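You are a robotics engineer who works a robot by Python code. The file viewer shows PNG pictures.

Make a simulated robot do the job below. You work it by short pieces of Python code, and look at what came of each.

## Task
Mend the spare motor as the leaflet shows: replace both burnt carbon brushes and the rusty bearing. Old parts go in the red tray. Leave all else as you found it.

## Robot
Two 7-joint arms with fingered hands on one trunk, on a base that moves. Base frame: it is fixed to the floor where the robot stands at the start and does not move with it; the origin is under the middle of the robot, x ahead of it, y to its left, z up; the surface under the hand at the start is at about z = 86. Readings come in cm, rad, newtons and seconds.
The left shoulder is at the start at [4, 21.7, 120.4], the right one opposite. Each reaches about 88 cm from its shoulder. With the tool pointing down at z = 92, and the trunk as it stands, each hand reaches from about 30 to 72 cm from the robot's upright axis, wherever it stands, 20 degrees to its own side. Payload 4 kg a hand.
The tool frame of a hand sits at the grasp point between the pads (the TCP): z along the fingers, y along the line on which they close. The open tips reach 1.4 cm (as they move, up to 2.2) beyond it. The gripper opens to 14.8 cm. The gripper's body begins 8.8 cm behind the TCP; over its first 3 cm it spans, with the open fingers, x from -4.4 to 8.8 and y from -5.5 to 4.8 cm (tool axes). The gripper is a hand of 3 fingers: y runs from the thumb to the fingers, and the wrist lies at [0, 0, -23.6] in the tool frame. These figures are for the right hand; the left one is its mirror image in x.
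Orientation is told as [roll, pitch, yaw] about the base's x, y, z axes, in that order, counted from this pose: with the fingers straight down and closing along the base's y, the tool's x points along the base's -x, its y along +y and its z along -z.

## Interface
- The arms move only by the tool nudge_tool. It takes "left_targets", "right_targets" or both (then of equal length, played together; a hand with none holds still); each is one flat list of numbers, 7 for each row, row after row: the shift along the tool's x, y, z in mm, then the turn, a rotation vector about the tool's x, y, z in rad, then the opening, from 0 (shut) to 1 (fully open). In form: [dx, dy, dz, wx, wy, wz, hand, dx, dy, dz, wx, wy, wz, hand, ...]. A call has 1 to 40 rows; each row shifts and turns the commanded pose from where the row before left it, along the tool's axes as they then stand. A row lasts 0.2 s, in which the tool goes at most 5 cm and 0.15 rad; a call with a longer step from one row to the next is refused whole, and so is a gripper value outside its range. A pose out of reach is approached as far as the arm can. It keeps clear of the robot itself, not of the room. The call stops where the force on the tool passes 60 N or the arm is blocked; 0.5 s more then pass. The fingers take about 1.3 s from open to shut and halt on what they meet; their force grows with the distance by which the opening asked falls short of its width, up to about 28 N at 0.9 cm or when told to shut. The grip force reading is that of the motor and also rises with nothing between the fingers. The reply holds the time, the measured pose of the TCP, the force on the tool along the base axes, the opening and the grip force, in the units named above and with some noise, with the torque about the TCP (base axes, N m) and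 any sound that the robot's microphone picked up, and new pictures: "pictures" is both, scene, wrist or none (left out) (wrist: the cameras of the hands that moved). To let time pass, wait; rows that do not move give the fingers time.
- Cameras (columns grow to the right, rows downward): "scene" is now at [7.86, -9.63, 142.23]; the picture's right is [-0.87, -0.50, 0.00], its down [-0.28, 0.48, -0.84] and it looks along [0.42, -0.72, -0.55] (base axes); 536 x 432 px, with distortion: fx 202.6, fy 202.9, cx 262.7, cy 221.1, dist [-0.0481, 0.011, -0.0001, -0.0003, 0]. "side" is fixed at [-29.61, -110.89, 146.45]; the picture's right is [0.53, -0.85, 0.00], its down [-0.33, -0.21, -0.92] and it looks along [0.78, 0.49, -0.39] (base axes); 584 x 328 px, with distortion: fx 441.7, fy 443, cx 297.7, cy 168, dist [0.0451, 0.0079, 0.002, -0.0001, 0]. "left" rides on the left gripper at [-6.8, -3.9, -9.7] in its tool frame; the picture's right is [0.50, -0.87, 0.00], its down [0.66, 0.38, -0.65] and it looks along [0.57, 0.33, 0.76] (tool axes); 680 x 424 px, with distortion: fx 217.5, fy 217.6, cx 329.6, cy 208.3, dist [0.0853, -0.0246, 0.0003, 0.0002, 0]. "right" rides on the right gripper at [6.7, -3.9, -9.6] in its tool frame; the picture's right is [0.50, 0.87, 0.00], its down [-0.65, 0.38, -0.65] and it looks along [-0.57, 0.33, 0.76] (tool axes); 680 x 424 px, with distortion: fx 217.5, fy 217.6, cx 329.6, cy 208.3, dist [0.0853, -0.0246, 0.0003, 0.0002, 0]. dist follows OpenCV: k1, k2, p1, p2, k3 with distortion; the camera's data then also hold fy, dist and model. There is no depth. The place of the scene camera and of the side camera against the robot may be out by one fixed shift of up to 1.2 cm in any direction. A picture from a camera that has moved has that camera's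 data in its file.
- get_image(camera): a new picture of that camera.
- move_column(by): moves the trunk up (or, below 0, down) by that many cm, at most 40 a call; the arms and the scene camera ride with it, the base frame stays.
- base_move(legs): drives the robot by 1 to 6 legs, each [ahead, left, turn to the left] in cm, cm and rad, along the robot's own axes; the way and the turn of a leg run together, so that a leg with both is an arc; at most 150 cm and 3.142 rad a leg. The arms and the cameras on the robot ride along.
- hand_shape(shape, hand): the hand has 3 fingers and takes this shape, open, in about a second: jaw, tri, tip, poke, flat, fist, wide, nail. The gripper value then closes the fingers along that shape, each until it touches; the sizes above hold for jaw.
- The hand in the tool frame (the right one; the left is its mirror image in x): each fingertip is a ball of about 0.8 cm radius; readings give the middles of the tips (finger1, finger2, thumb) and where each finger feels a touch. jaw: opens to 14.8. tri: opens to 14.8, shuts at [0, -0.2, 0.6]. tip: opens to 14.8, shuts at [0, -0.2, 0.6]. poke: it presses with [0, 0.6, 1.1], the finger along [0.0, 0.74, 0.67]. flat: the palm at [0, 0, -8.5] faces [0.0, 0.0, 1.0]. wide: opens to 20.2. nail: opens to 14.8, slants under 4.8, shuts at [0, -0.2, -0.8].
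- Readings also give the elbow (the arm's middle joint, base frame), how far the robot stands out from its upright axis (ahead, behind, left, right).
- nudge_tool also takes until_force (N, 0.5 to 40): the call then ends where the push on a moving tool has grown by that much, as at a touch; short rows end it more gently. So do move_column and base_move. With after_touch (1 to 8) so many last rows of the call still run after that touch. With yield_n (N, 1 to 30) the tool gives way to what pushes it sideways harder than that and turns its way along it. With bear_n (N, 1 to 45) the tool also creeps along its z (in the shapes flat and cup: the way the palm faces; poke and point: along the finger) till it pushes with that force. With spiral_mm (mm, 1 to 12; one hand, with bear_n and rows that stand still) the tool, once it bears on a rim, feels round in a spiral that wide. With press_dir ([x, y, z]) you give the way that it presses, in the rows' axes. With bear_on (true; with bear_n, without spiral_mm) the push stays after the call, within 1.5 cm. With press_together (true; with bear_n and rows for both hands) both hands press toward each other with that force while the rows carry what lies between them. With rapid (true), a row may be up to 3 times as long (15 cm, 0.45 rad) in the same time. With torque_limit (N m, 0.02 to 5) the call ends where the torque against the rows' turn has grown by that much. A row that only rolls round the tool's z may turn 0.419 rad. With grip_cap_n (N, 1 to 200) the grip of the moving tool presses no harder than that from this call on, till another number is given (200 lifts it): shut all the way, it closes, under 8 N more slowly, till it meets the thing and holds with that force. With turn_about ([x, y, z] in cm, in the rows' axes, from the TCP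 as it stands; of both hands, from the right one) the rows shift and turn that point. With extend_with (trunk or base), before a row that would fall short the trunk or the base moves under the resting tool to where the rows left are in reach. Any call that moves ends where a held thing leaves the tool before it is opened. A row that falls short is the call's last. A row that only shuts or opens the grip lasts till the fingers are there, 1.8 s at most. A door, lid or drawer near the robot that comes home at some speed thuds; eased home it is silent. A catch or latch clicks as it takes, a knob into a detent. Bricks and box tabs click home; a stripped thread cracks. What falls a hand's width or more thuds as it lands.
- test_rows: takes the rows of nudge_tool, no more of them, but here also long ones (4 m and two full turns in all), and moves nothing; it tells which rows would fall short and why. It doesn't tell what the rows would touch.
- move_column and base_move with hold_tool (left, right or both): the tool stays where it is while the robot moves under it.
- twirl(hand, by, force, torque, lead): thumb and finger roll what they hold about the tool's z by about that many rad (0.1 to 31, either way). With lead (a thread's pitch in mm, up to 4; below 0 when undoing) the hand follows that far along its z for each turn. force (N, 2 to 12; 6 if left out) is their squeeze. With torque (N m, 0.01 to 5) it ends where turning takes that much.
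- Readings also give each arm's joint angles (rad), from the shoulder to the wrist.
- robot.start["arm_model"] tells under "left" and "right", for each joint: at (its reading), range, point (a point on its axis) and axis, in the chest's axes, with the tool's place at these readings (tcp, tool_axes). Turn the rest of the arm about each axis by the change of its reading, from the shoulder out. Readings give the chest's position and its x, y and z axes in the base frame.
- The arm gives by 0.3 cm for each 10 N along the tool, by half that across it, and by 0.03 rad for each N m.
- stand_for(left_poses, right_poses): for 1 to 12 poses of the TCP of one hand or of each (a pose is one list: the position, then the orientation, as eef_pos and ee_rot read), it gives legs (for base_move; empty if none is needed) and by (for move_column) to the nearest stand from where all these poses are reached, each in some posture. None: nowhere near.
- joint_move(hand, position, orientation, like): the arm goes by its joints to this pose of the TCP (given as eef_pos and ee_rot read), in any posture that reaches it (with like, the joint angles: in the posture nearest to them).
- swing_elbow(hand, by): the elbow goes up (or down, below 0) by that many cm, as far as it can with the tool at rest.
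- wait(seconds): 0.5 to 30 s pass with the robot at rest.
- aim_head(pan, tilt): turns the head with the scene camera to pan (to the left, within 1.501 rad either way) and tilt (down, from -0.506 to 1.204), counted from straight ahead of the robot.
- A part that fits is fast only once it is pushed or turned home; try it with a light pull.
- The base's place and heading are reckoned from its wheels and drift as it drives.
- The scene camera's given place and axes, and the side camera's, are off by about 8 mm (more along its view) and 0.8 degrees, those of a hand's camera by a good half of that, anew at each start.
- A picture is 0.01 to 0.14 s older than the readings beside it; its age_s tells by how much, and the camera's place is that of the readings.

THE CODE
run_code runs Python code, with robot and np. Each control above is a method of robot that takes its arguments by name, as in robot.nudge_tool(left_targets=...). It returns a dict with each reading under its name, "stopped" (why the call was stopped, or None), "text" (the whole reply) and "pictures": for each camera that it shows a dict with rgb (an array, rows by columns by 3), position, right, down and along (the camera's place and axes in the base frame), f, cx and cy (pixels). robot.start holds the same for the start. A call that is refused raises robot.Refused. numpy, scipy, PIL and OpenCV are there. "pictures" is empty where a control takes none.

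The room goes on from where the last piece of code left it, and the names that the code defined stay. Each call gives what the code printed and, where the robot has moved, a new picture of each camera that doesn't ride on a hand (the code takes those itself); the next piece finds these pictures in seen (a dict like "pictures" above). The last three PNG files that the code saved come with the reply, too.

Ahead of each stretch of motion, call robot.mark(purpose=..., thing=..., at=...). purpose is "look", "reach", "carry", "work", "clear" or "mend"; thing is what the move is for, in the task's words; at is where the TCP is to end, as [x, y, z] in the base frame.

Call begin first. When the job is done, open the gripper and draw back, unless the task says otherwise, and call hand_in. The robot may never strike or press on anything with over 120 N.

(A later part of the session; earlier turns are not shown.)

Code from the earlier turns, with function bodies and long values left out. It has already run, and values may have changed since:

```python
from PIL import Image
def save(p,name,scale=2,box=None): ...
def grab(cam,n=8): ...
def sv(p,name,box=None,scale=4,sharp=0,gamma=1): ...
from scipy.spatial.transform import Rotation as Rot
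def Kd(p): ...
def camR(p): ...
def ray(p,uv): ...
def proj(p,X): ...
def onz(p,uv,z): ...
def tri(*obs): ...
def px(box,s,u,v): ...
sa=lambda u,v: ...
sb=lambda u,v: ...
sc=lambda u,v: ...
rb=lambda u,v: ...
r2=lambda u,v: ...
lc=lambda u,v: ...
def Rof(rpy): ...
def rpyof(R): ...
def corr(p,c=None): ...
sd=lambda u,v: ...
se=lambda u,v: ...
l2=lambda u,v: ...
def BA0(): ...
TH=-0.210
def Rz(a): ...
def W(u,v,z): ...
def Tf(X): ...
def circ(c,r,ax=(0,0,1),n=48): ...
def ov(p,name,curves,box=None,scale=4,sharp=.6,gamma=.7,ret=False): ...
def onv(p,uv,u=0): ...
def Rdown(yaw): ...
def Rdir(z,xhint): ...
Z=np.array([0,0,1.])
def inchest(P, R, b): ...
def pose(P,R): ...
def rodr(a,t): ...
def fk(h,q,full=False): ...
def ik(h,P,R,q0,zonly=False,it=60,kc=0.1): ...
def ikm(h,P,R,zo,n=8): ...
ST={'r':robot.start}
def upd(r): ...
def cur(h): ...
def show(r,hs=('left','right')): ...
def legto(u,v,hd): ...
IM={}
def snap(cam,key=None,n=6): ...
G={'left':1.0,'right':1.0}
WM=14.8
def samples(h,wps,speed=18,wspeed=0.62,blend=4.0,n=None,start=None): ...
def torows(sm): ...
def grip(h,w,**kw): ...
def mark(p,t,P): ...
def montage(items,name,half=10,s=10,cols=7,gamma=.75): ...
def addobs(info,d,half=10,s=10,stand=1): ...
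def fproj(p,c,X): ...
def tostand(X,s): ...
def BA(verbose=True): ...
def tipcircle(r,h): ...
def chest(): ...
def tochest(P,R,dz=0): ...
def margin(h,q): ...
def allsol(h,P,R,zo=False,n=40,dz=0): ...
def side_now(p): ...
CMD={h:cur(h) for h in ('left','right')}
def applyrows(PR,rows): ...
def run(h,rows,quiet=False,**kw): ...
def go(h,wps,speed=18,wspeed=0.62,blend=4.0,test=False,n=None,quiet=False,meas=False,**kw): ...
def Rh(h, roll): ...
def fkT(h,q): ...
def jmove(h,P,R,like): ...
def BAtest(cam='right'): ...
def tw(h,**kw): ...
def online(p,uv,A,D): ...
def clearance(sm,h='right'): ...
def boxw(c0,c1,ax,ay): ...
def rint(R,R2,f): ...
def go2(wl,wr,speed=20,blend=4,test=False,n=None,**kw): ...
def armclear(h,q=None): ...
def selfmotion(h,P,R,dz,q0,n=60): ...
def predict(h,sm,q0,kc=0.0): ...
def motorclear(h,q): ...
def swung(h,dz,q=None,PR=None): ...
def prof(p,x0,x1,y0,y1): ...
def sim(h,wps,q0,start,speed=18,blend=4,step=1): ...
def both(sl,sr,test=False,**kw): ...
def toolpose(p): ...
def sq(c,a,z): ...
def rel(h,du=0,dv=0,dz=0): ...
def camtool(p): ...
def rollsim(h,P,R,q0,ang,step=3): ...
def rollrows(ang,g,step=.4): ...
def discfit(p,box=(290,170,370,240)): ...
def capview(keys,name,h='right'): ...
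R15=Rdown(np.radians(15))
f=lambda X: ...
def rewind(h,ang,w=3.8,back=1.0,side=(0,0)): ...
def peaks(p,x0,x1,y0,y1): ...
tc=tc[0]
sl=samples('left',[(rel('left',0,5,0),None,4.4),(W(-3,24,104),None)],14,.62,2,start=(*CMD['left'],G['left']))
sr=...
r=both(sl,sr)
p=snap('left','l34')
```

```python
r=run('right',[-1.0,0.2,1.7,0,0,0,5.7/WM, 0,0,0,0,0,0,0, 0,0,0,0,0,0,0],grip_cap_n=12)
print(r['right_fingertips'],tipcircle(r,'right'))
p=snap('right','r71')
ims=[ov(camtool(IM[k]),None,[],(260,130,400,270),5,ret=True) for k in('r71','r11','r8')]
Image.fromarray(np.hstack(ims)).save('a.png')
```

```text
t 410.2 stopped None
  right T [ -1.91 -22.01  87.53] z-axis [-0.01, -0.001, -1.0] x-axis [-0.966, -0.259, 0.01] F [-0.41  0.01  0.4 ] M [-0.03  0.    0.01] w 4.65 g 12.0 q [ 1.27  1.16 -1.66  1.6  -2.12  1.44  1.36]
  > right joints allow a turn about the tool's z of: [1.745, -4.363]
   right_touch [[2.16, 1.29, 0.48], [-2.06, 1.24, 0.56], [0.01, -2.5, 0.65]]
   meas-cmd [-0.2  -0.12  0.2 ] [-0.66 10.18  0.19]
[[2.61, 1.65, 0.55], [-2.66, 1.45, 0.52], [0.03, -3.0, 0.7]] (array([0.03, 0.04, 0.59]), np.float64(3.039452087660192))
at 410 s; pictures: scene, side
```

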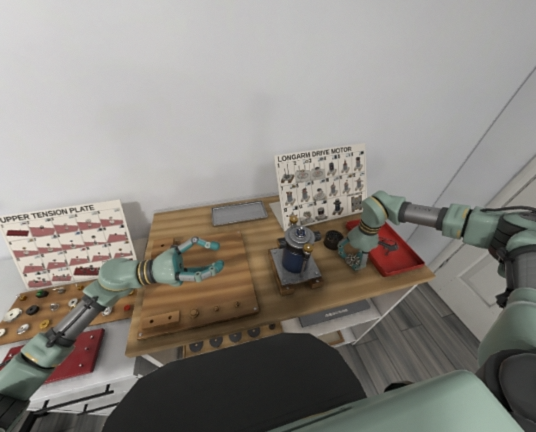

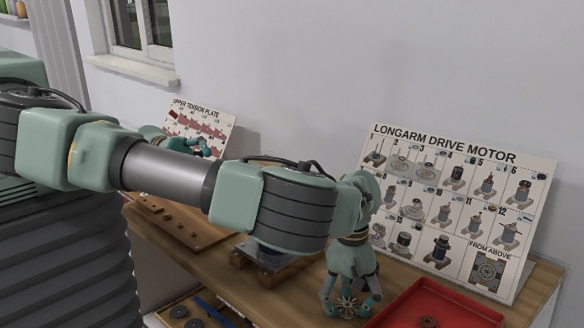

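```python
Image.fromarray(np.hstack(ims)).save('fan_grip.png')
```

```text
at 410 s; pictures: none, as the robot has not moved
```

```python
import os
print(os.getcwd(),[(f,os.path.getsize(f)) for f in os.listdir('.') if f.endswith('.png')][-12:],np.hstack(ims).shape)
ims=[ov(camtool(IM[k]),None,[],(260,130,400,270),3.6,ret=True) for k in('r71','r11','r8')]
Image.fromarray(np.hstack(ims)).save('b.png')
```

```text
/workdir/runs/start0 [('a.png', 897293), ('c.png', 530306), ('fan_grip.png', 897293), ('b.png', 493621)] (700, 2100, 3)
at 410 s; pictures: b.png
```

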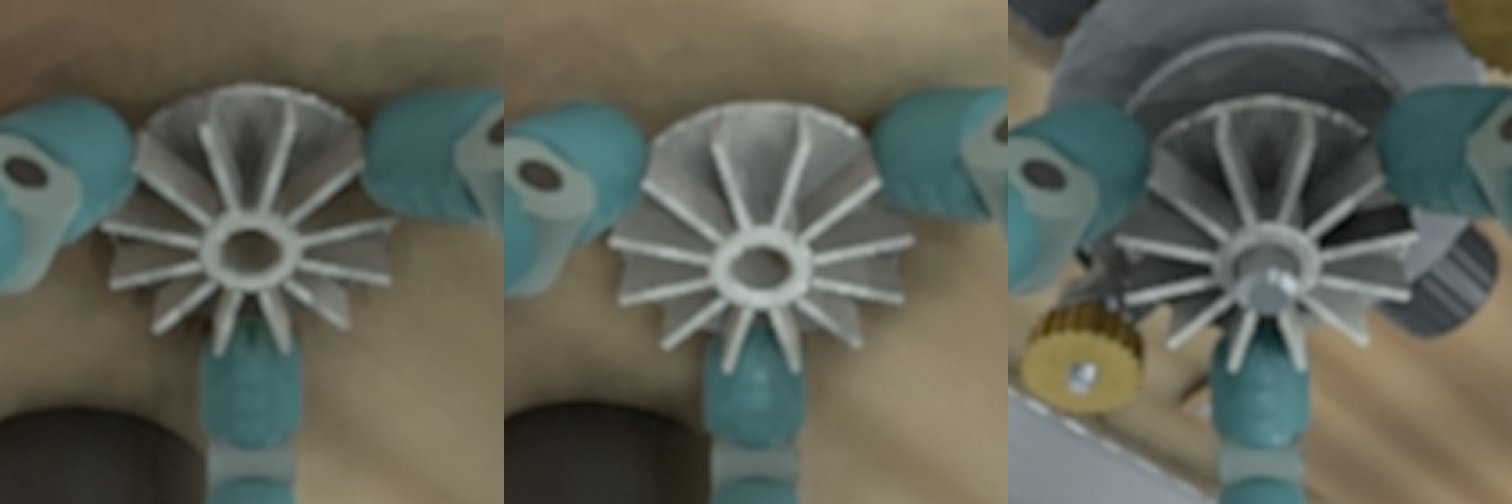

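```python
mark('carry','fan',W(0.1,-0.1,106.1))
P0=CMD['right'][0]
wps=[(P0+Z*8,R15),(W(-1,-13,111),R15),(W(0.2,-0.05,112.3),R15),(W(0.2,-0.05,108.9),R15)]
sm=samples('right',wps,18,.62,4,start=(P0+Z*.6,R15,0)); sm=[(P0,CMD['right'][1],0)]+sm+[sm[-1]]
print([ (Tf(s[0]).tolist()) for s in sm[4:]])
r=run('right',torows(sm))
print(r['right_fingertips'],tipcircle(r,'right'))
p=snap('right','r72',n=8); P,R=cur('right'); pt=camtool(p); f=lambda X:(np.array(X)-P)@R
ov(pt,'a.png',[f(circ(W(0,0,103.3),4.4,Z)),f(circ(W(0,0,103.8),3.1,Z)),f(circ(W(0,0,104),2,Z)),circ([0,0.05,.22],.5),f(circ(W(0,0,106.95),.5,Z))],(260,95,400,245),6.5,gamma=.6)
p=snap('left','l35',n=10); ov(corr(p),'b.png',[np.array([W(0,0,104),W(0,0,110)]),circ(W(0,0,106.95),.5,Z),circ(P+R@[0,.05,1.45],2.6,Z)],(315,30,405,110),11,gamma=.7)
```

```text
[[-1.651967751893249, -21.18410257074891, 96.05900944250813], [-1.5306810815209186, -19.66160004219701, 99.26423555308644], [-1.3888420389352039, -17.881105117889167, 102.40093978303757], [-1.2470029963494842, -16.10061019358131, 105.53764401298872], [-1.0994125603483662, -14.265627624550355, 108.5900723584472], [-0.8834419727772087, -11.78282406054449, 110.64051782096317], [-0.5829082672431418, -8.49888505066561, 111.45184937715325], [-0.2515065368694931, -4.922508043716598, 111.81086791839138], [0.07782228045071796, -1.3685012234693774, 112.14506282358404], [0.20000000000000073, -0.05000000000000211, 110.46939020556744], [0.20000000000000073, -0.05000000000000211, 108.9], [0.20000000000000073, -0.05000000000000211, 108.9]]
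t 413.5 stopped None
  right T [  0.38   0.01 109.22] z-axis [-0.012, -0.003, -1.0] x-axis [-0.966, -0.259, 0.012] F [-0.08 -0.12  0.  ] M [ 0.01 -0.03  0.02] w 4.68 g 12.3 q [ 1.7   0.81 -1.55  1.87 -2.12  2.03  1.71]
  > right joints allow a turn about the tool's z of: [1.745, -4.712]
   right_touch [[2.12, 1.26, 0.5], [-2.2, 1.21, 0.56], [-0.02, -2.49, 0.48]]
   meas-cmd [0.18 0.06 0.32] [-3.11 11.59  0.2 ]
[[2.61, 1.65, 0.55], [-2.66, 1.45, 0.52], [-0.1, -3.03, 0.45]] (array([0.03, 0.02, 0.51]), np.float64(3.0504269737988188))
at 413 s; pictures: scene, side, a.png, b.png
```

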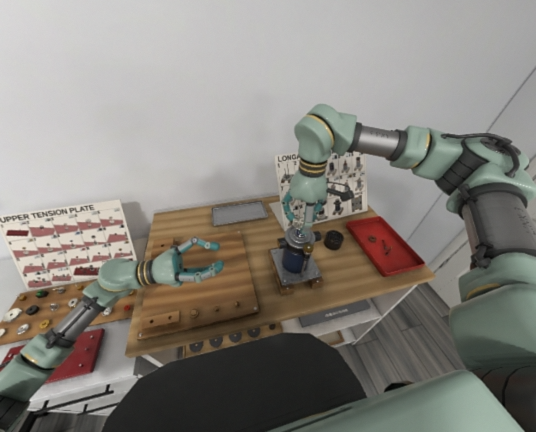

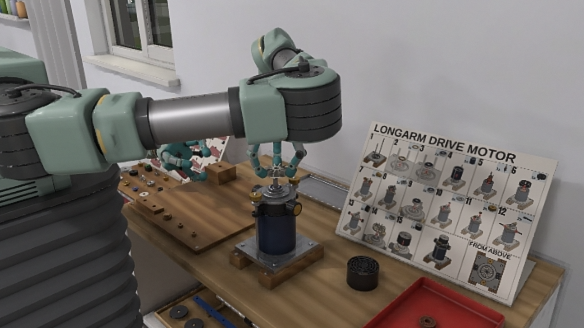

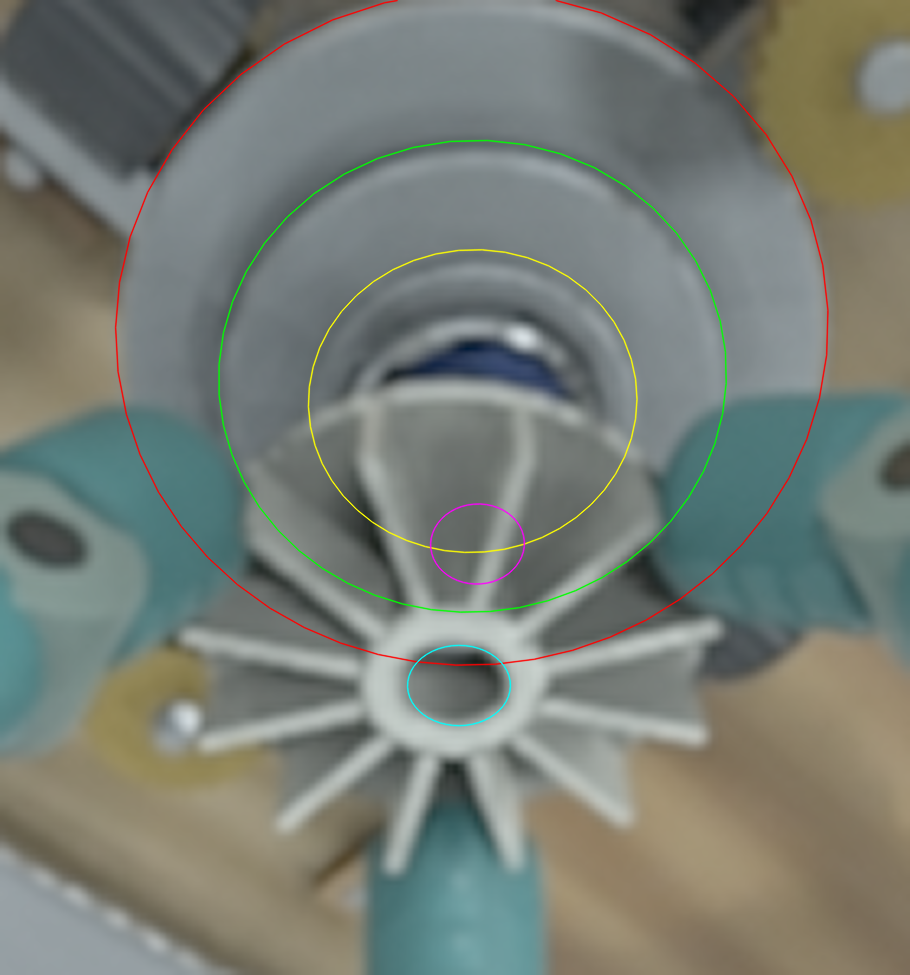

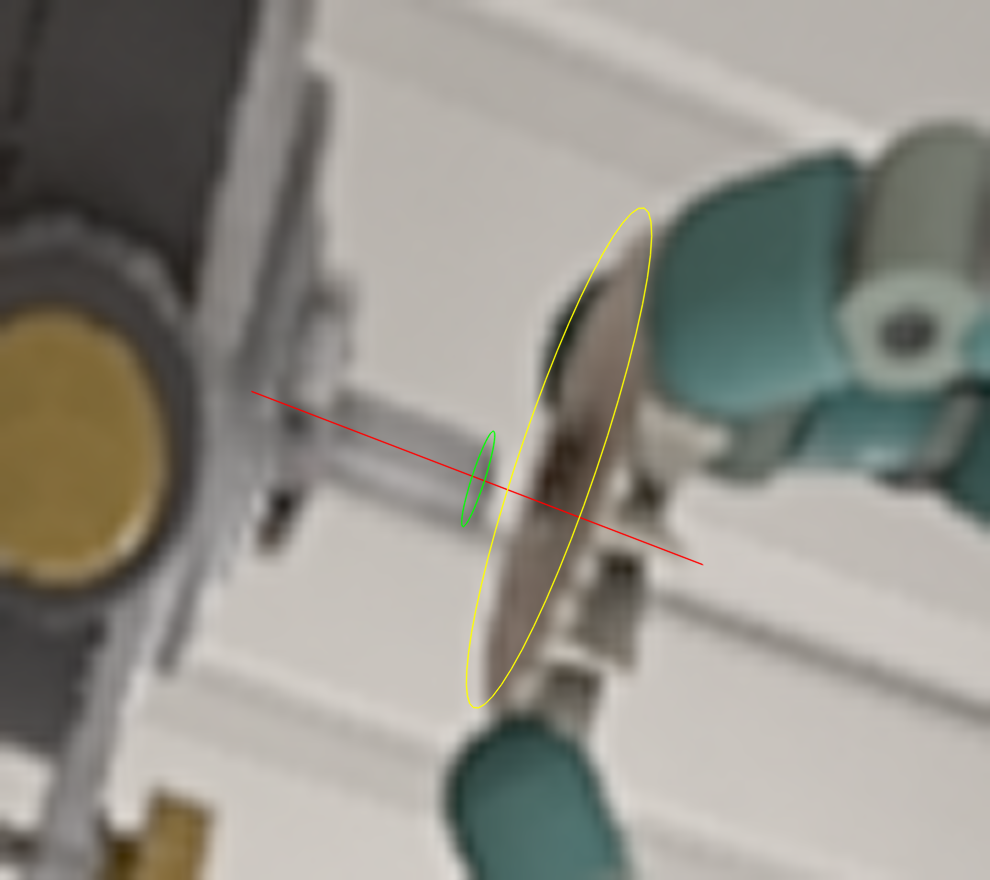

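```python
mark('work','fan',W(0.02,-0.04,106.1))
Rl=Rot.from_rotvec(-Rz(TH)@np.array([-3e-3,10e-3,0])).as_matrix()@CMD['right'][1]
r=go('right',[(rel('right',-0.35,-0.05,-0.35),Rl),(rel('right',-0.35,-0.05,-3.4),Rl)],speed=1.8,blend=.1,until_force=6)
print(r['right_fingertips'],tipcircle(r,'right'))
p=snap('right','r73',n=8)
ims=[ov(camtool(IM[k]),None,[],(270,130,390,260),6.5,ret=True) for k in('r73','r8')]
Image.fromarray(np.hstack(ims)).save('a.png')
p=snap('left','l36',n=10); ov(corr(p),'b.png',[circ(W(0,0,104.6),1.4,Z)],(315,30,405,110),11,gamma=.7)
```

```text
t 416.6 stopped stopped in row 12 (right hand): the force on the tool changed by as much as was asked; the commanded pose now lies on the row's line, as far along as the tool got
  right T [  0.2   -0.04 106.14] z-axis [-0.002, 0.007, -1.0] x-axis [-0.966, -0.26, 0.0] F [-0.8  -0.07  1.9 ] M [ 0.01 -0.04  0.02] w 4.44 g 12.0 q [ 1.63  0.82 -1.55  1.91 -2.15  1.97  1.75]
  > right joints allow a turn about the tool's z of: [1.745, -4.887]
  > stopped in row 12 (right hand): the force on the tool changed by as much as was asked; the commanded pose now lies on the row's line, as far along as the tool got
   right_touch [[2.19, 1.32, 0.63], [-2.24, 1.36, 0.51], [-0.01, -2.53, 0.49]]
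   meas-cmd [0. 0. 0.] [0. 0. 0.]
[[2.36, 1.44, 0.5], [-2.4, 1.46, 0.47], [-0.07, -2.74, 0.57]] (array([-0.03,  0.03,  0.51]), np.float64(2.7710774132446345))
at 417 s; pictures: scene, side, a.png, b.png
```

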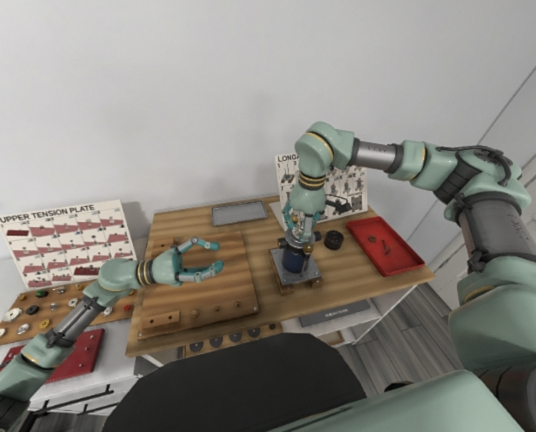

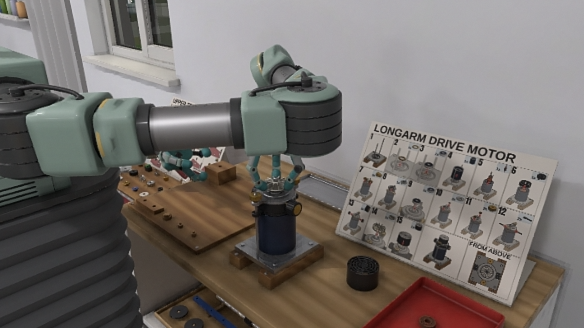

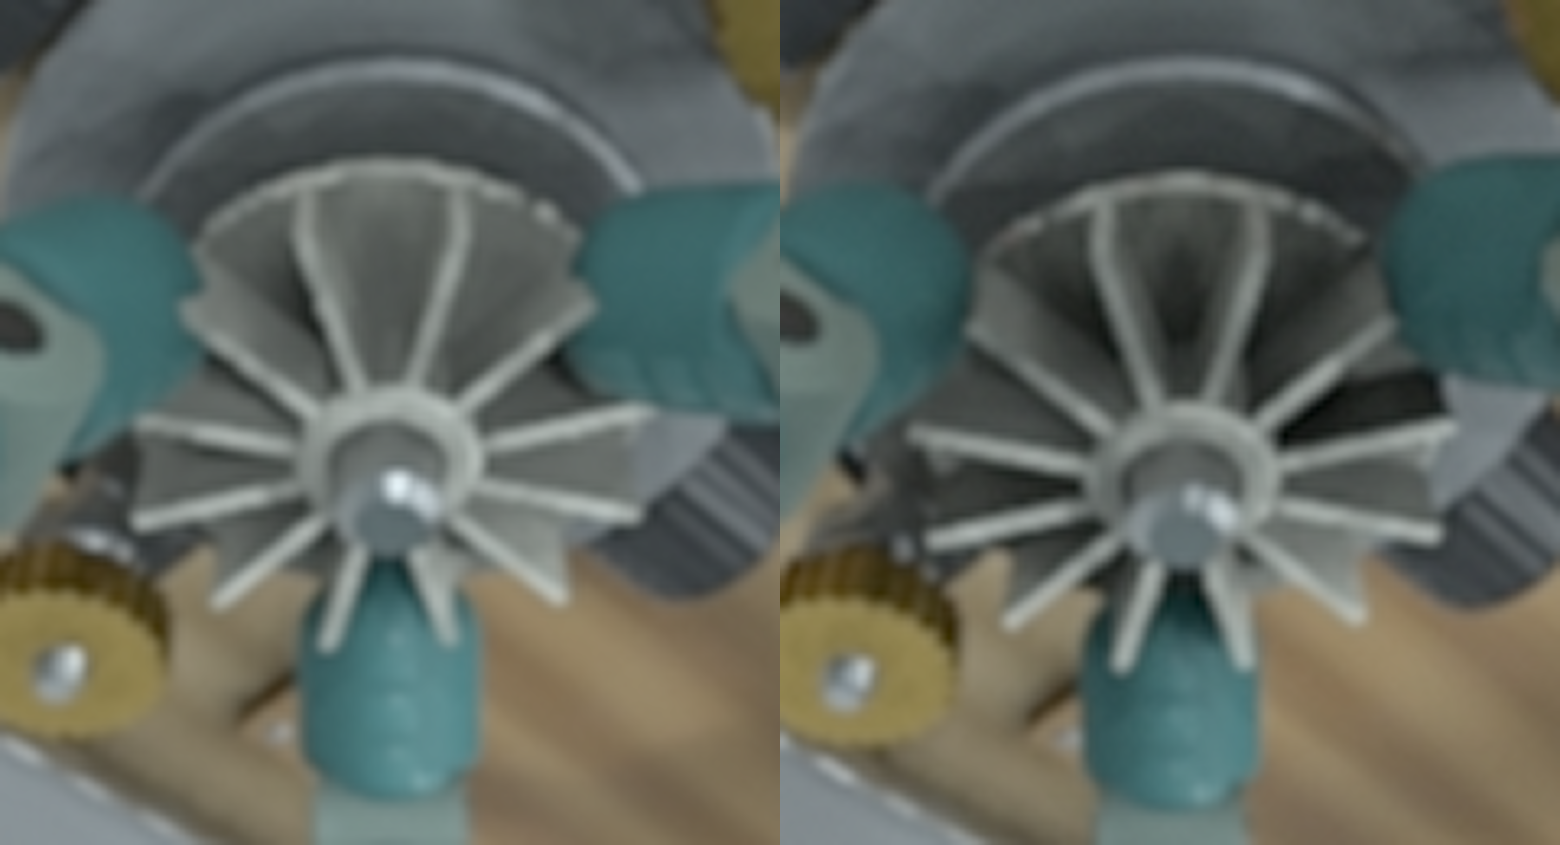

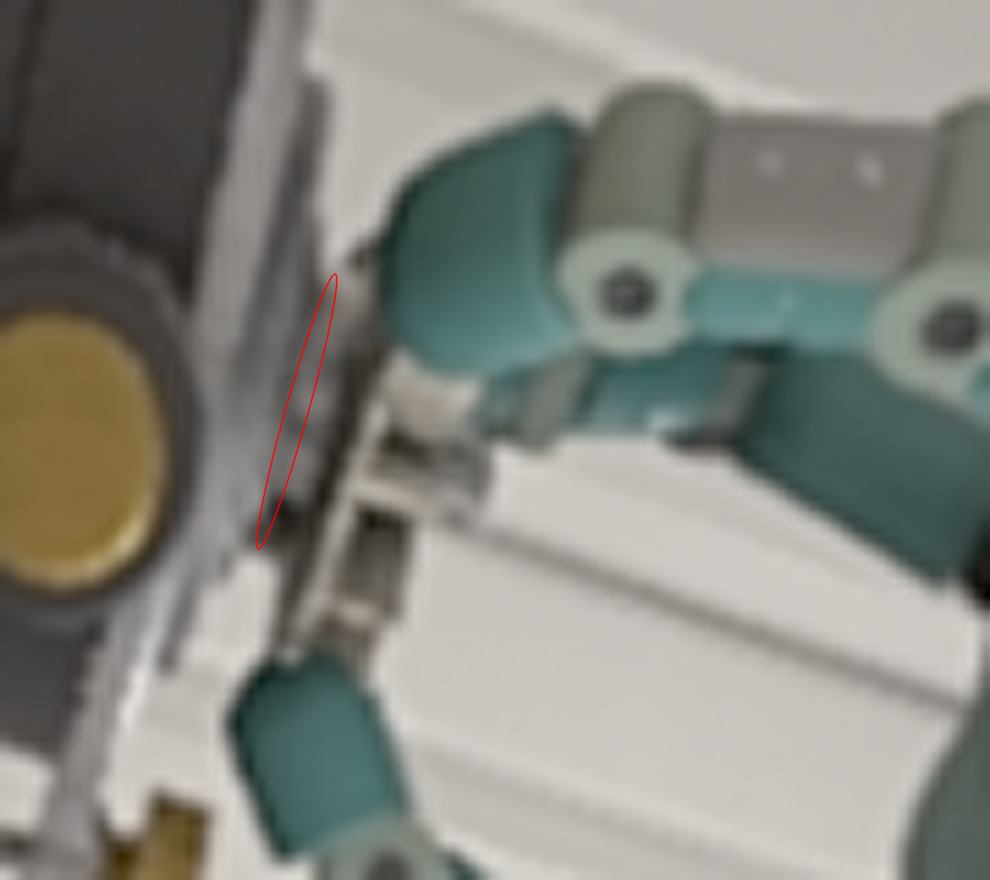

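```python
R0=Rdown(0.0)
mark('clear','fan',rel('right',0,0,5))
r=run('right',[0,0,-0.5,0,0,0,6.3/WM, 0,0,0,0,0,0,6.3/WM],quiet=True); show(r,['right'])
p=snap('right','r74',n=6)
mark('reach','fan cover',W(7.17,-18.48,88.85))
wps=[(rel('right',0,0,5.5),None,7),(W(5.5,-14.5,109),R0,8.4),(W(7.17,-18.48,100),R0),(W(7.17,-18.48,92.8),R0)]
sim('right',wps+[(W(7.17,-18.48,88.85),R0)],ST['r']['right_joint angles'],(*CMD['right'],G['right']),step=3)
ims=[ov(camtool(IM[k]),None,[],(270,130,390,260),6.5,ret=True) for k in('r74','r8')]
Image.fromarray(np.hstack(ims)).save('a.png')
r=go('right',wps,speed=18)
p=snap('right','r75',n=6); ov(corr(p),'b.png',[circ(W(7.2,-18.5,90.1),3.3,Z),circ(W(7.2,-18.5,86),3.3,Z)],(240,90,420,260),5.5,gamma=.6)
p=snap('left','l37',n=10); ov(corr(p),'c.png',[circ(W(0,0,104.6),1.4,Z)],(315,30,405,110),11,gamma=.7)
```

```text
t 418.7 stopped None
  right T [ -0.    -0.18 106.04] z-axis [-0.001, 0.007, -1.0] x-axis [-0.966, -0.26, -0.001] F [ 0.66  0.75 -0.2 ] M [-0.03 -0.03 -0.01] w 6.17 g 0.0 q [ 1.63  0.83 -1.55  1.91 -2.16  1.97  1.75]
  > right joints allow a turn about the tool's z of: [1.745, -4.887]
[  0.2   -0.04 106.19] [ 1.63  0.83 -1.55  1.91 -2.16  1.97  1.75] [-15.85 -23.14 128.64] 23.1
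[  1.18  -2.71 111.19] [ 1.74  0.85 -1.57  1.81 -2.11  2.06  1.63] [-16.89 -23.87 131.48] 27.9
[  4.83 -12.66 109.1 ] [ 1.72  0.95 -1.63  1.57 -2.15  2.01  1.49] [-19.42 -26.37 130.41] 29.0
[  6.94 -17.92 100.74] [ 1.55  0.97 -1.62  1.39 -2.14  1.81  1.43] [-19.53 -26.68 126.24] 25.9
[  7.17 -18.48  90.43] [ 1.32  0.92 -1.59  1.28 -2.12  1.58  1.48] [-18.95 -25.57 120.95] 20.5
[  7.17 -18.48  88.85] [ 1.29  0.91 -1.58  1.26 -2.12  1.55  1.48] [-18.83 -25.26 120.11] 19.9
t 421.6 stopped None
  right T [  7.02 -18.79  92.49] z-axis [0.005, -0.002, -1.0] x-axis [-1.0, -0.002, -0.005] F [ 0.5  -0.41 -0.3 ] M [0.04 0.01 0.02] w 8.31 g 0.0 q [ 1.36  0.95 -1.57  1.35 -2.15  1.64  1.49]
  > right joints allow a turn about the tool's z of: [1.571, -4.538]
   meas-cmd [-0.15 -0.31 -0.31] [-1.99 -5.    1.99]
at 422 s; pictures: scene, side, a.png, b.png, c.png
```

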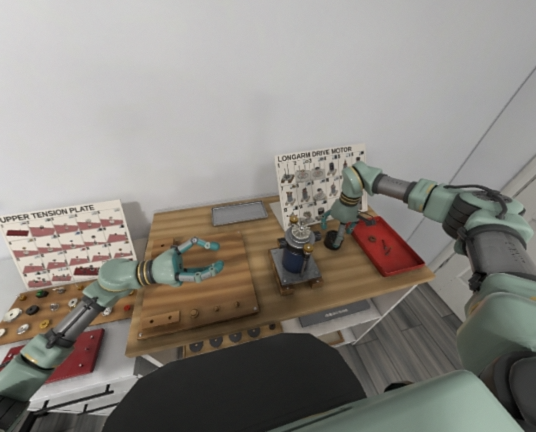

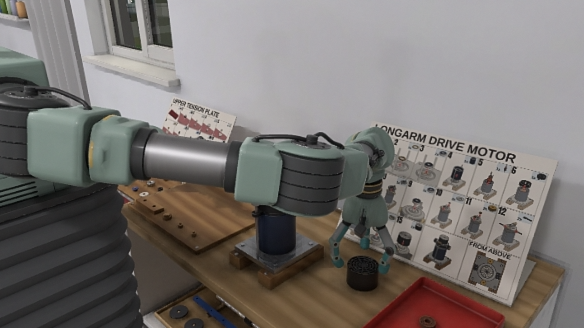

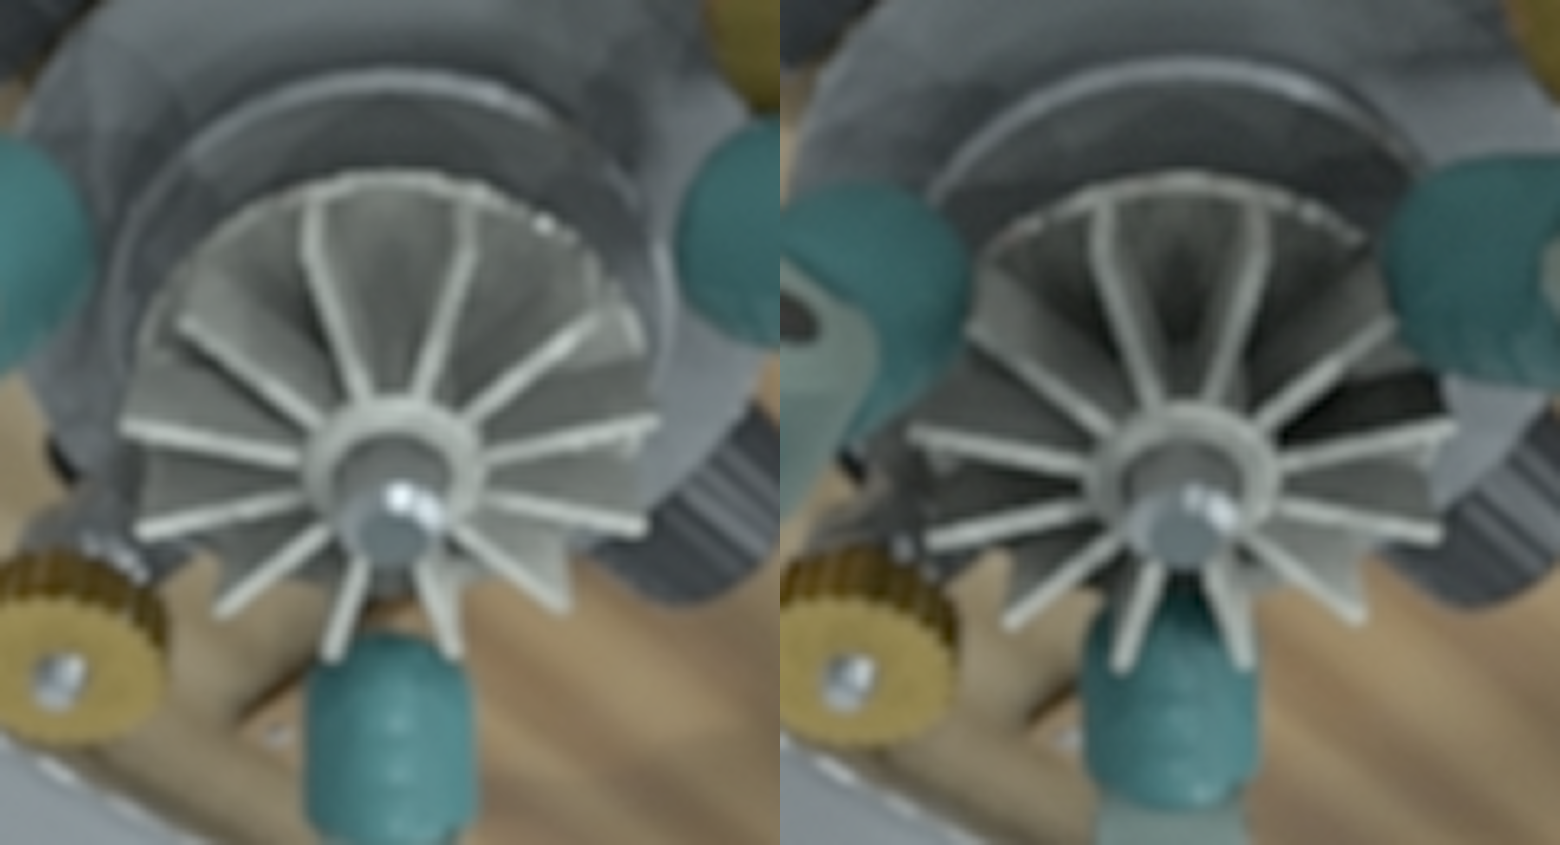

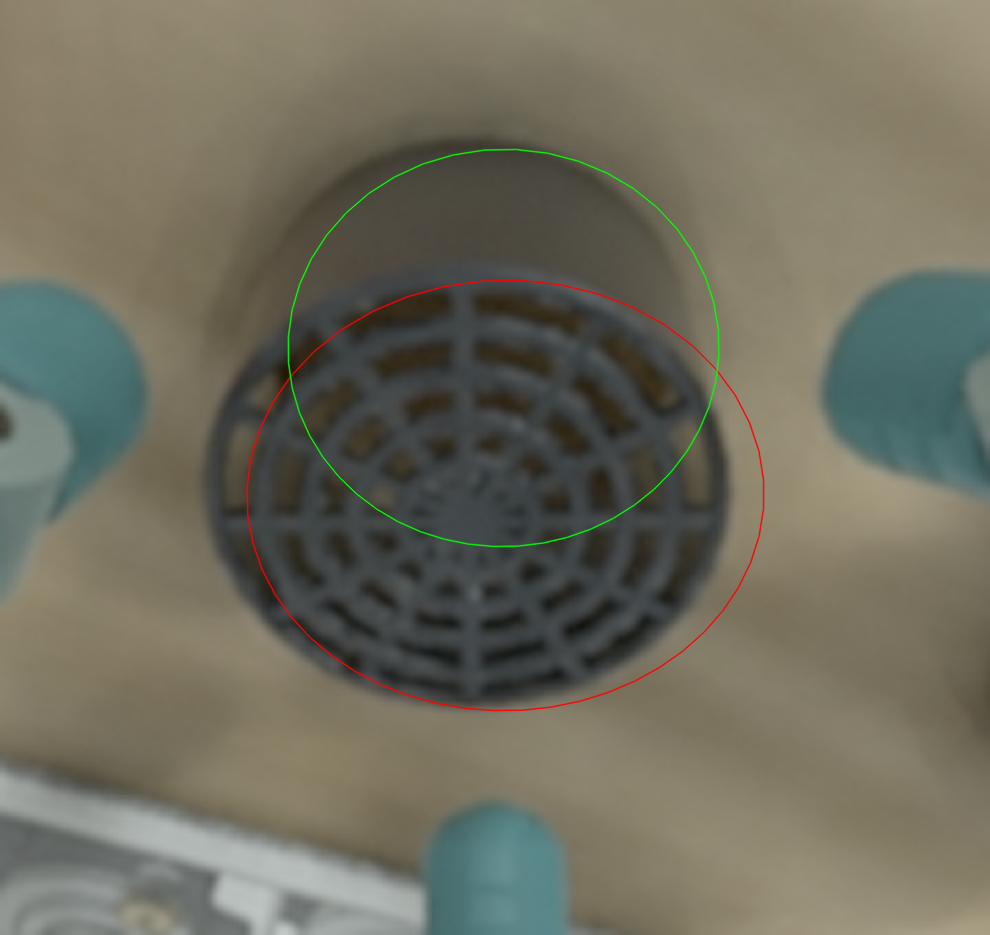

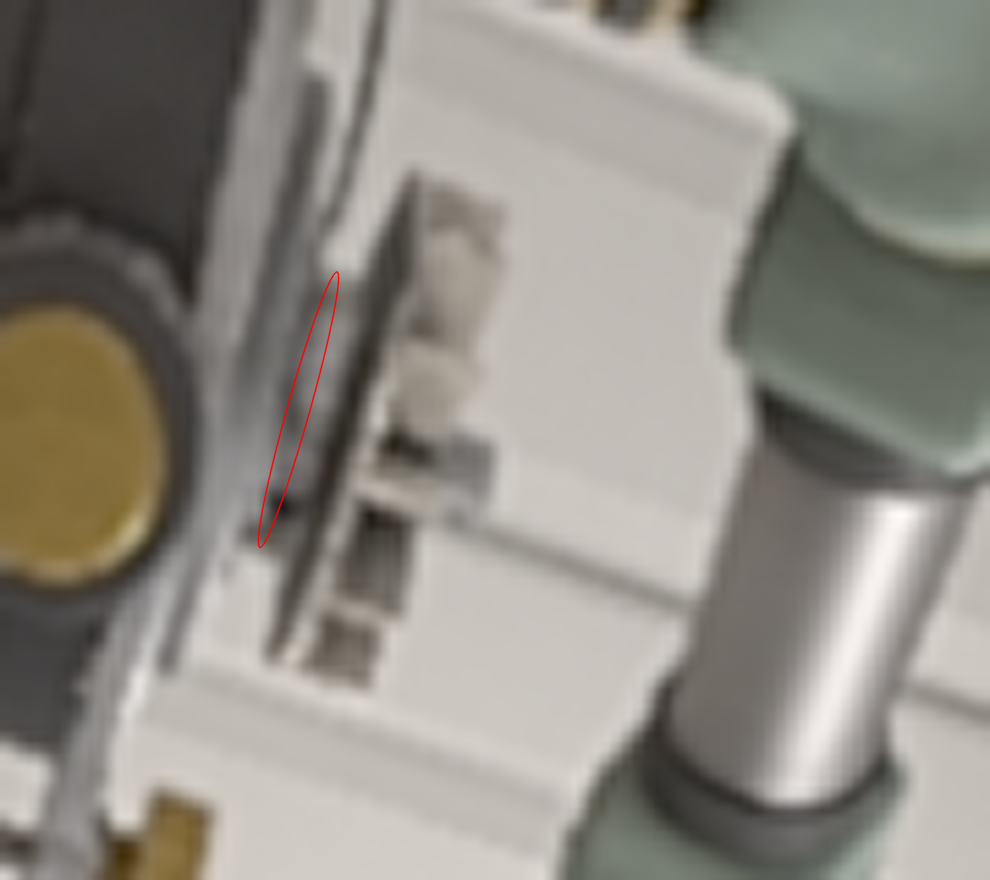

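```python
r=go('right',[(rel('right',0.24,-0.2,-1.0),None),(rel('right',0.24,-0.2,-3.65),None,7.9)],speed=6,blend=.5)
p=snap('right','r76',n=6); ov(camtool(p),'a.png',[circ([0,0,-1.25],3.3),circ([0,0,2.85],3.3)],(230,110,430,280),5,gamma=.6)
for k in ('r2','r3','r4','r5','r6'):
    st=IM[k]['st']; print(k,Tf(st['right_eef_pos']),st['right_gripper_width'],st['right_fingertips'],np.array(st['right_contact_force'])@Rz(TH),st['right_joint angles'])
```

```text
t 423.0 stopped None
  right T [  7.3  -19.06  89.02] z-axis [0.005, -0.002, -1.0] x-axis [-1.0, -0.002, -0.005] F [ 0.02 -0.1  -0.4 ] M [ 0.01 -0.01  0.01] w 7.9 g 0.1 q [ 1.29  0.92 -1.56  1.29 -2.14  1.57  1.49]
  > right joints allow a turn about the tool's z of: [1.571, -4.538]
   meas-cmd [-0.11 -0.38 -0.13] [-1.99 -5.    1.99]
r2 [  0.24   0.21 114.04] 8.41 [[4.17, 2.32, 0.59], [-4.18, 2.38, 0.6], [0.0, -5.28, 0.62]] [ 0.73 -0.56 -0.8 ] [-0.737, 2.512, 0.871, 1.761, -1.436, 1.62, 1.915]
r3 [ -0.06   0.15 106.26] 8.51 [[4.44, 2.6, 0.56], [-4.35, 2.55, 0.65], [0.04, -5.0, 0.6]] [-0.02  0.1  -0.1 ] [-0.862, 2.482, 0.843, 1.878, -1.51, 1.431, 2.089]
r4 [ -0.09   0.16 106.21] 6.38 [[3.23, 1.89, 0.5], [-3.33, 2.02, 0.64], [-0.04, -4.03, 0.44]] [-0.89  0.32  0.3 ] [-0.862, 2.482, 0.843, 1.878, -1.51, 1.431, 2.089]
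r5 [ -0.07   0.15 108.32] 6.42 [[3.31, 1.86, 0.42], [-3.28, 1.96, 0.4], [-0.04, -4.03, 0.44]] [ 0.32 -0.55 -0.4 ] [-0.829, 2.484, 0.859, 1.852, -1.492, 1.487, 2.044]
r6 [  8.98 -18.06  89.19] 6.42 [[3.04, 1.78, 0.49], [-3.39, 1.83, 0.63], [-0.04, -4.03, 0.44]] [-0.62 -0.44 -0.8 ] [-1.152, 2.552, 0.295, 1.288, -0.977, 0.948, 1.431]
at 423 s; pictures: scene, side, a.png
```

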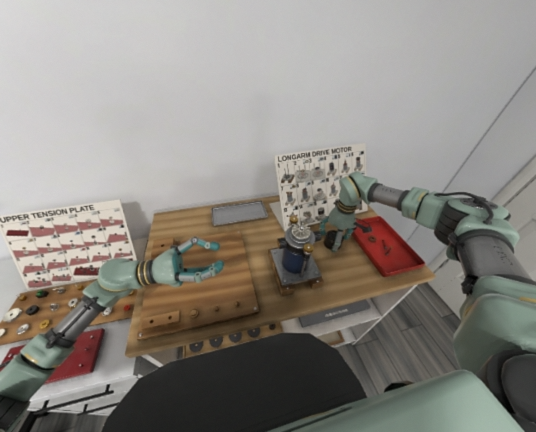

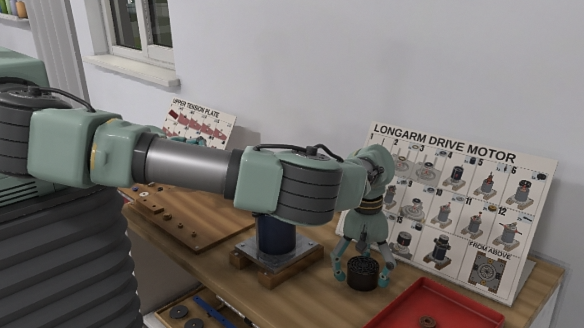

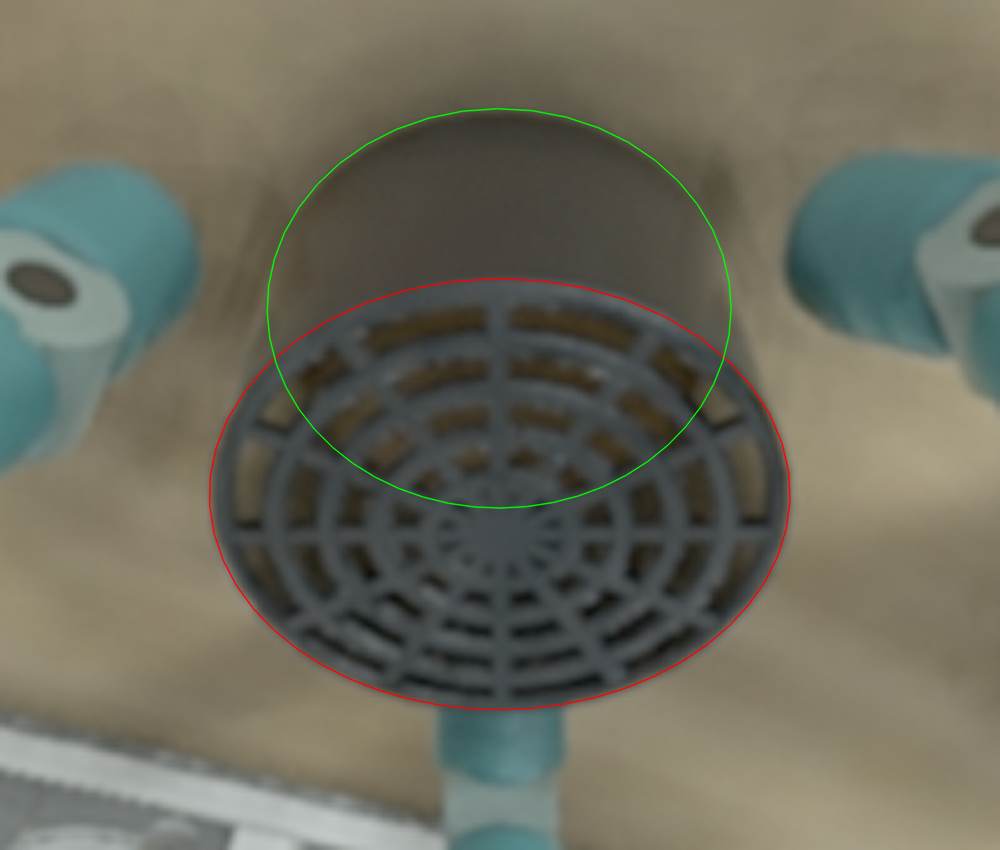

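```python
r=run('right',[0,0,0,0,0,0,0]*2,grip_cap_n=18)
print(r['right_fingertips'],tipcircle(r,'right'))
if r['right_gripper_width']>5.8 and all(t is not None for t in r['right_touch']):
    mark('carry','fan cover',W(0.1,0,106.2))
    P0=CMD['right'][0]
    wps=[(P0+Z*9,R0),(W(5,-13.5,112),R0),(W(0.1,0.1,113.6),R0),(W(0.1,0.1,109.4),R0)]
    sm=samples('right',wps,18,.62,4,start=(P0+Z*.7,R0,0)); sm=[(P0,CMD['right'][1],0)]+sm+[sm[-1]]
    print([ (Tf(s[0]).round(1).tolist()) for s in sm[4:]])
    r=run('right',torows(sm))
    print(r['right_fingertips'],tipcircle(r,'right'))
    p=snap('right','r77',n=8); P,R=cur('right'); pt=camtool(p); f=lambda X:(np.array(X)-P)@R
    ov(pt,'a.png',[f(circ(W(0,0,103.3),4.4,Z)),f(circ(W(0,0,103.8),3.1,Z)),circ([0,0,-1.25],3.3),circ([0,0,2.85],3.3)],(230,80,430,280),5,gamma=.6)
    p=snap('left','l38',n=10); ov(corr(p),'b.png',[np.array([W(0,0,103),W(0,0,112)]),circ(W(0,0,103.8),3.1,Z),circ(P+R@[0,0,2.85],3.3,Z),circ(P+R@[0,0,-1.25],3.3,Z)],(315,20,425,120),9,gamma=.7)
```

```text
t 424.3 stopped None
  right T [  7.09 -18.86  89.03] z-axis [0.005, -0.002, -1.0] x-axis [-1.0, -0.002, -0.005] F [ 0.13 -0.59  0.  ] M [ 0.   -0.02 -0.05] w 6.29 g 18.3 q [ 1.29  0.92 -1.56  1.29 -2.14  1.56  1.49]
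  > right joints allow a turn about the tool's z of: [1.571, -4.538]
   right_touch [[2.92, 1.81, 0.41], [-2.98, 1.81, 0.61], [-0.06, -3.27, 0.49]]
   meas-cmd [-0.32 -0.18 -0.12] [-1.99 -5.    1.99]
[[3.34, 2.0, 0.49], [-3.4, 1.88, 0.59], [0.04, -3.74, 0.57]] (array([0.  , 0.1 , 0.55]), np.float64(3.8401969769401685))
[[7.2, -18.3, 98.1], [6.8, -17.4, 101.5], [6.2, -16.2, 104.9], [5.7, -14.9, 108.2], [4.9, -13.2, 110.9], [3.9, -10.5, 112.3], [2.7, -7.2, 112.7], [1.5, -3.8, 113.1], [0.4, -0.7, 113.2], [0.1, 0.1, 111.0], [0.1, 0.1, 109.4], [0.1, 0.1, 109.4]]
t 427.6 stopped None
  right T [ -0.33  -0.32 109.09] z-axis [0.005, -0.002, -1.0] x-axis [-1.0, -0.002, -0.005] F [-0.16  0.27 -0.2 ] M [-0.02 -0.01  0.02] w 6.24 g 18.3 q [ 1.68  0.82 -1.51  1.91 -2.16  2.06  1.97]
  > right joints allow a turn about the tool's z of: [1.396, -5.061]
   right_touch [[2.92, 1.94, 0.48], [-3.02, 1.82, 0.56], [0.0, -3.28, 0.57]]
   meas-cmd [-0.43 -0.42 -0.31] [-1.99 -5.    1.99]
[[3.34, 2.0, 0.49], [-3.42, 1.99, 0.62], [0.04, -3.74, 0.57]] (array([-0.04,  0.12,  0.56]), np.float64(3.863779179960133))
at 428 s; pictures: scene, side, a.png, b.png
```

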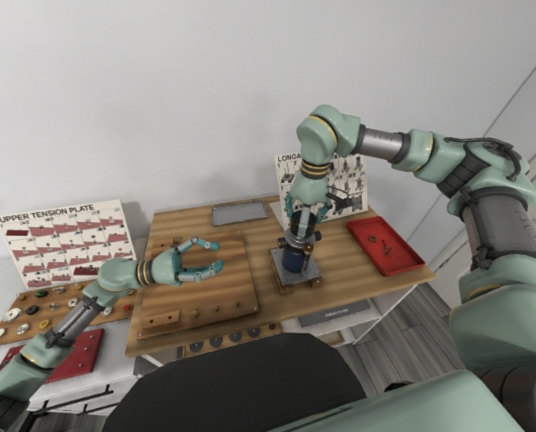

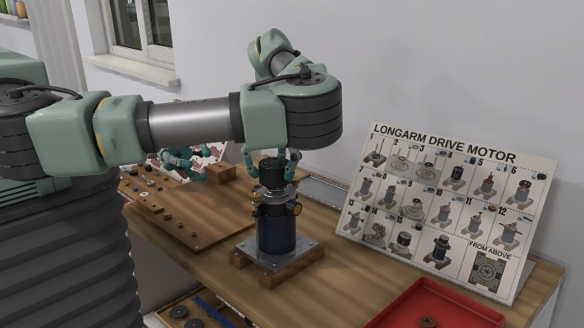

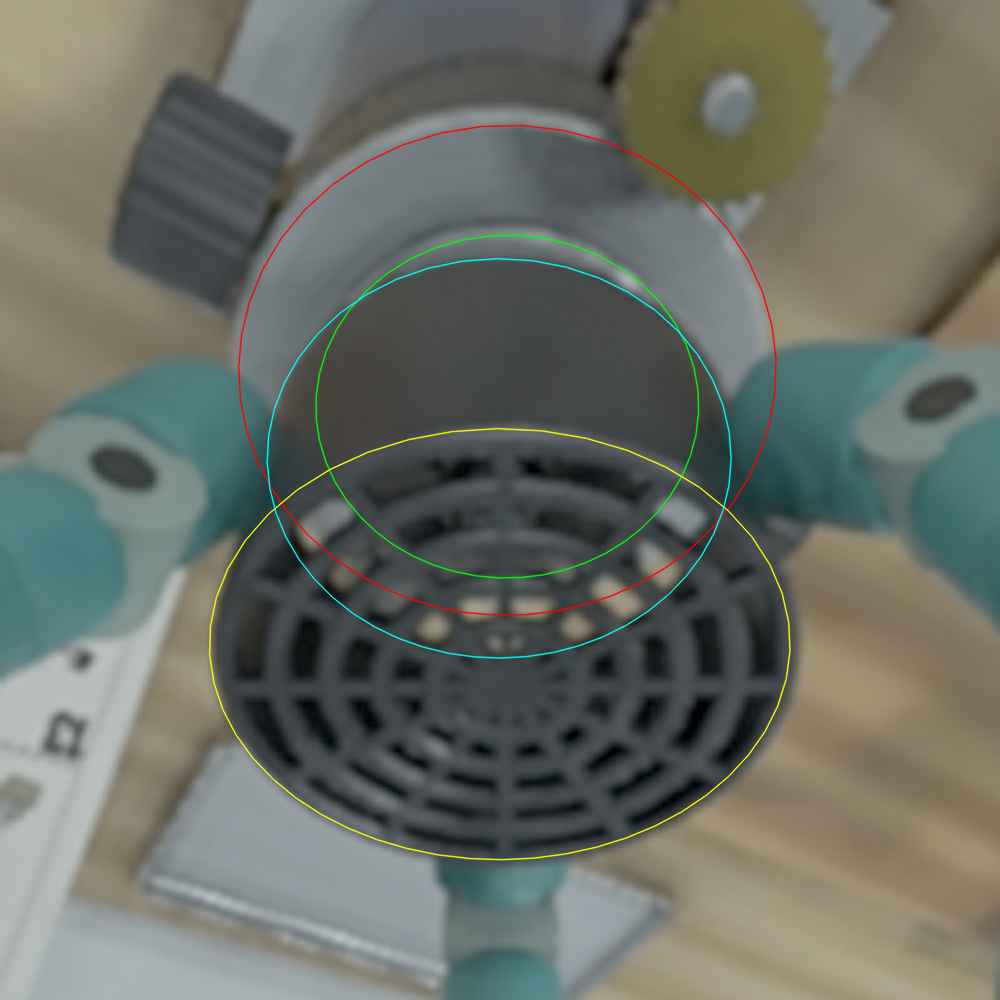

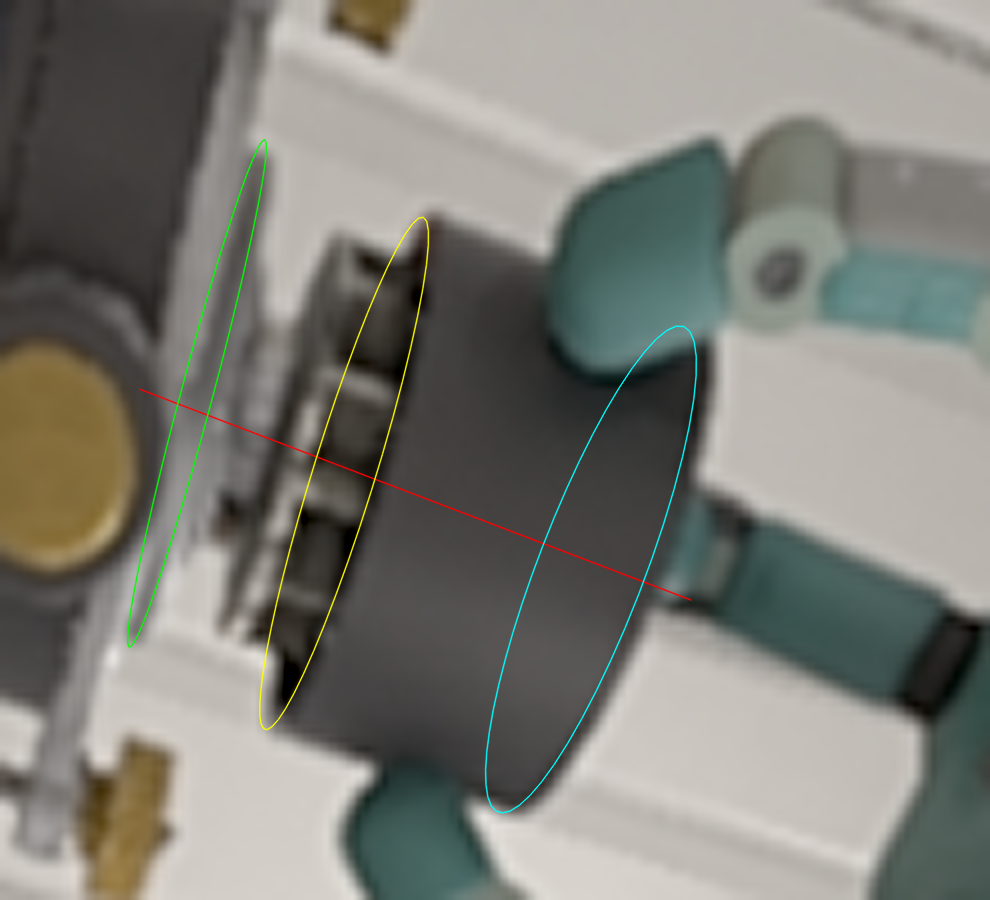

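```python
mark('work','fan cover',W(-0.2,-0.3,106.1))
Rl=Rot.from_rotvec(-Rz(TH)@np.array([-2e-3,-5e-3,0])).as_matrix()@CMD['right'][1]
r=go('right',[(rel('right',0.14,0,-0.4),Rl),(rel('right',0.14,0,-3.4),Rl)],speed=2.0,blend=.1,until_force=6)
print(r['right_fingertips'],tipcircle(r,'right'))
p=snap('right','r78',n=8)
ims=[ov(camtool(IM[k]),None,[],(245,100,415,270),4.5,ret=True) for k in('r78','r4')]
Image.fromarray(np.hstack(ims)).save('a.png')
p=snap('left','l39',n=10); ov(corr(p),'b.png',[circ(W(0,0,107.47),3.3,Z)],(315,20,425,120),9,gamma=.7)
```

```text
t 430.6 stopped stopped in row 10 (right hand): the force on the tool changed by as much as was asked; the commanded pose now lies on the row's line, as far along as the tool got
  right T [  0.13  -0.12 106.21] z-axis [-0.006, -0.0, -1.0] x-axis [-1.0, -0.003, 0.006] F [ 2.14 -1.39  2.2 ] M [-0.02 -0.02 -0.01] w 5.84 g 17.8 q [ 1.61  0.82 -1.52  1.91 -2.19  2.01  1.99]
  > right joints allow a turn about the tool's z of: [1.396, -5.061]
  > heard: snap
  > stopped in row 10 (right hand): the force on the tool changed by as much as was asked; the commanded pose now lies on the row's line, as far along as the tool got
   right_touch [[2.96, 1.85, 0.47], [-3.01, 1.67, 0.5], [0.11, -3.18, 0.49]]
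   meas-cmd [0. 0. 0.] [0. 0. 0.]
[[3.14, 1.98, 0.5], [-3.16, 1.85, 0.53], [0.04, -3.53, 0.44]] (array([0.03, 0.1 , 0.49]), np.float64(3.634180513097062))
at 431 s; pictures: scene, side, a.png, b.png
```

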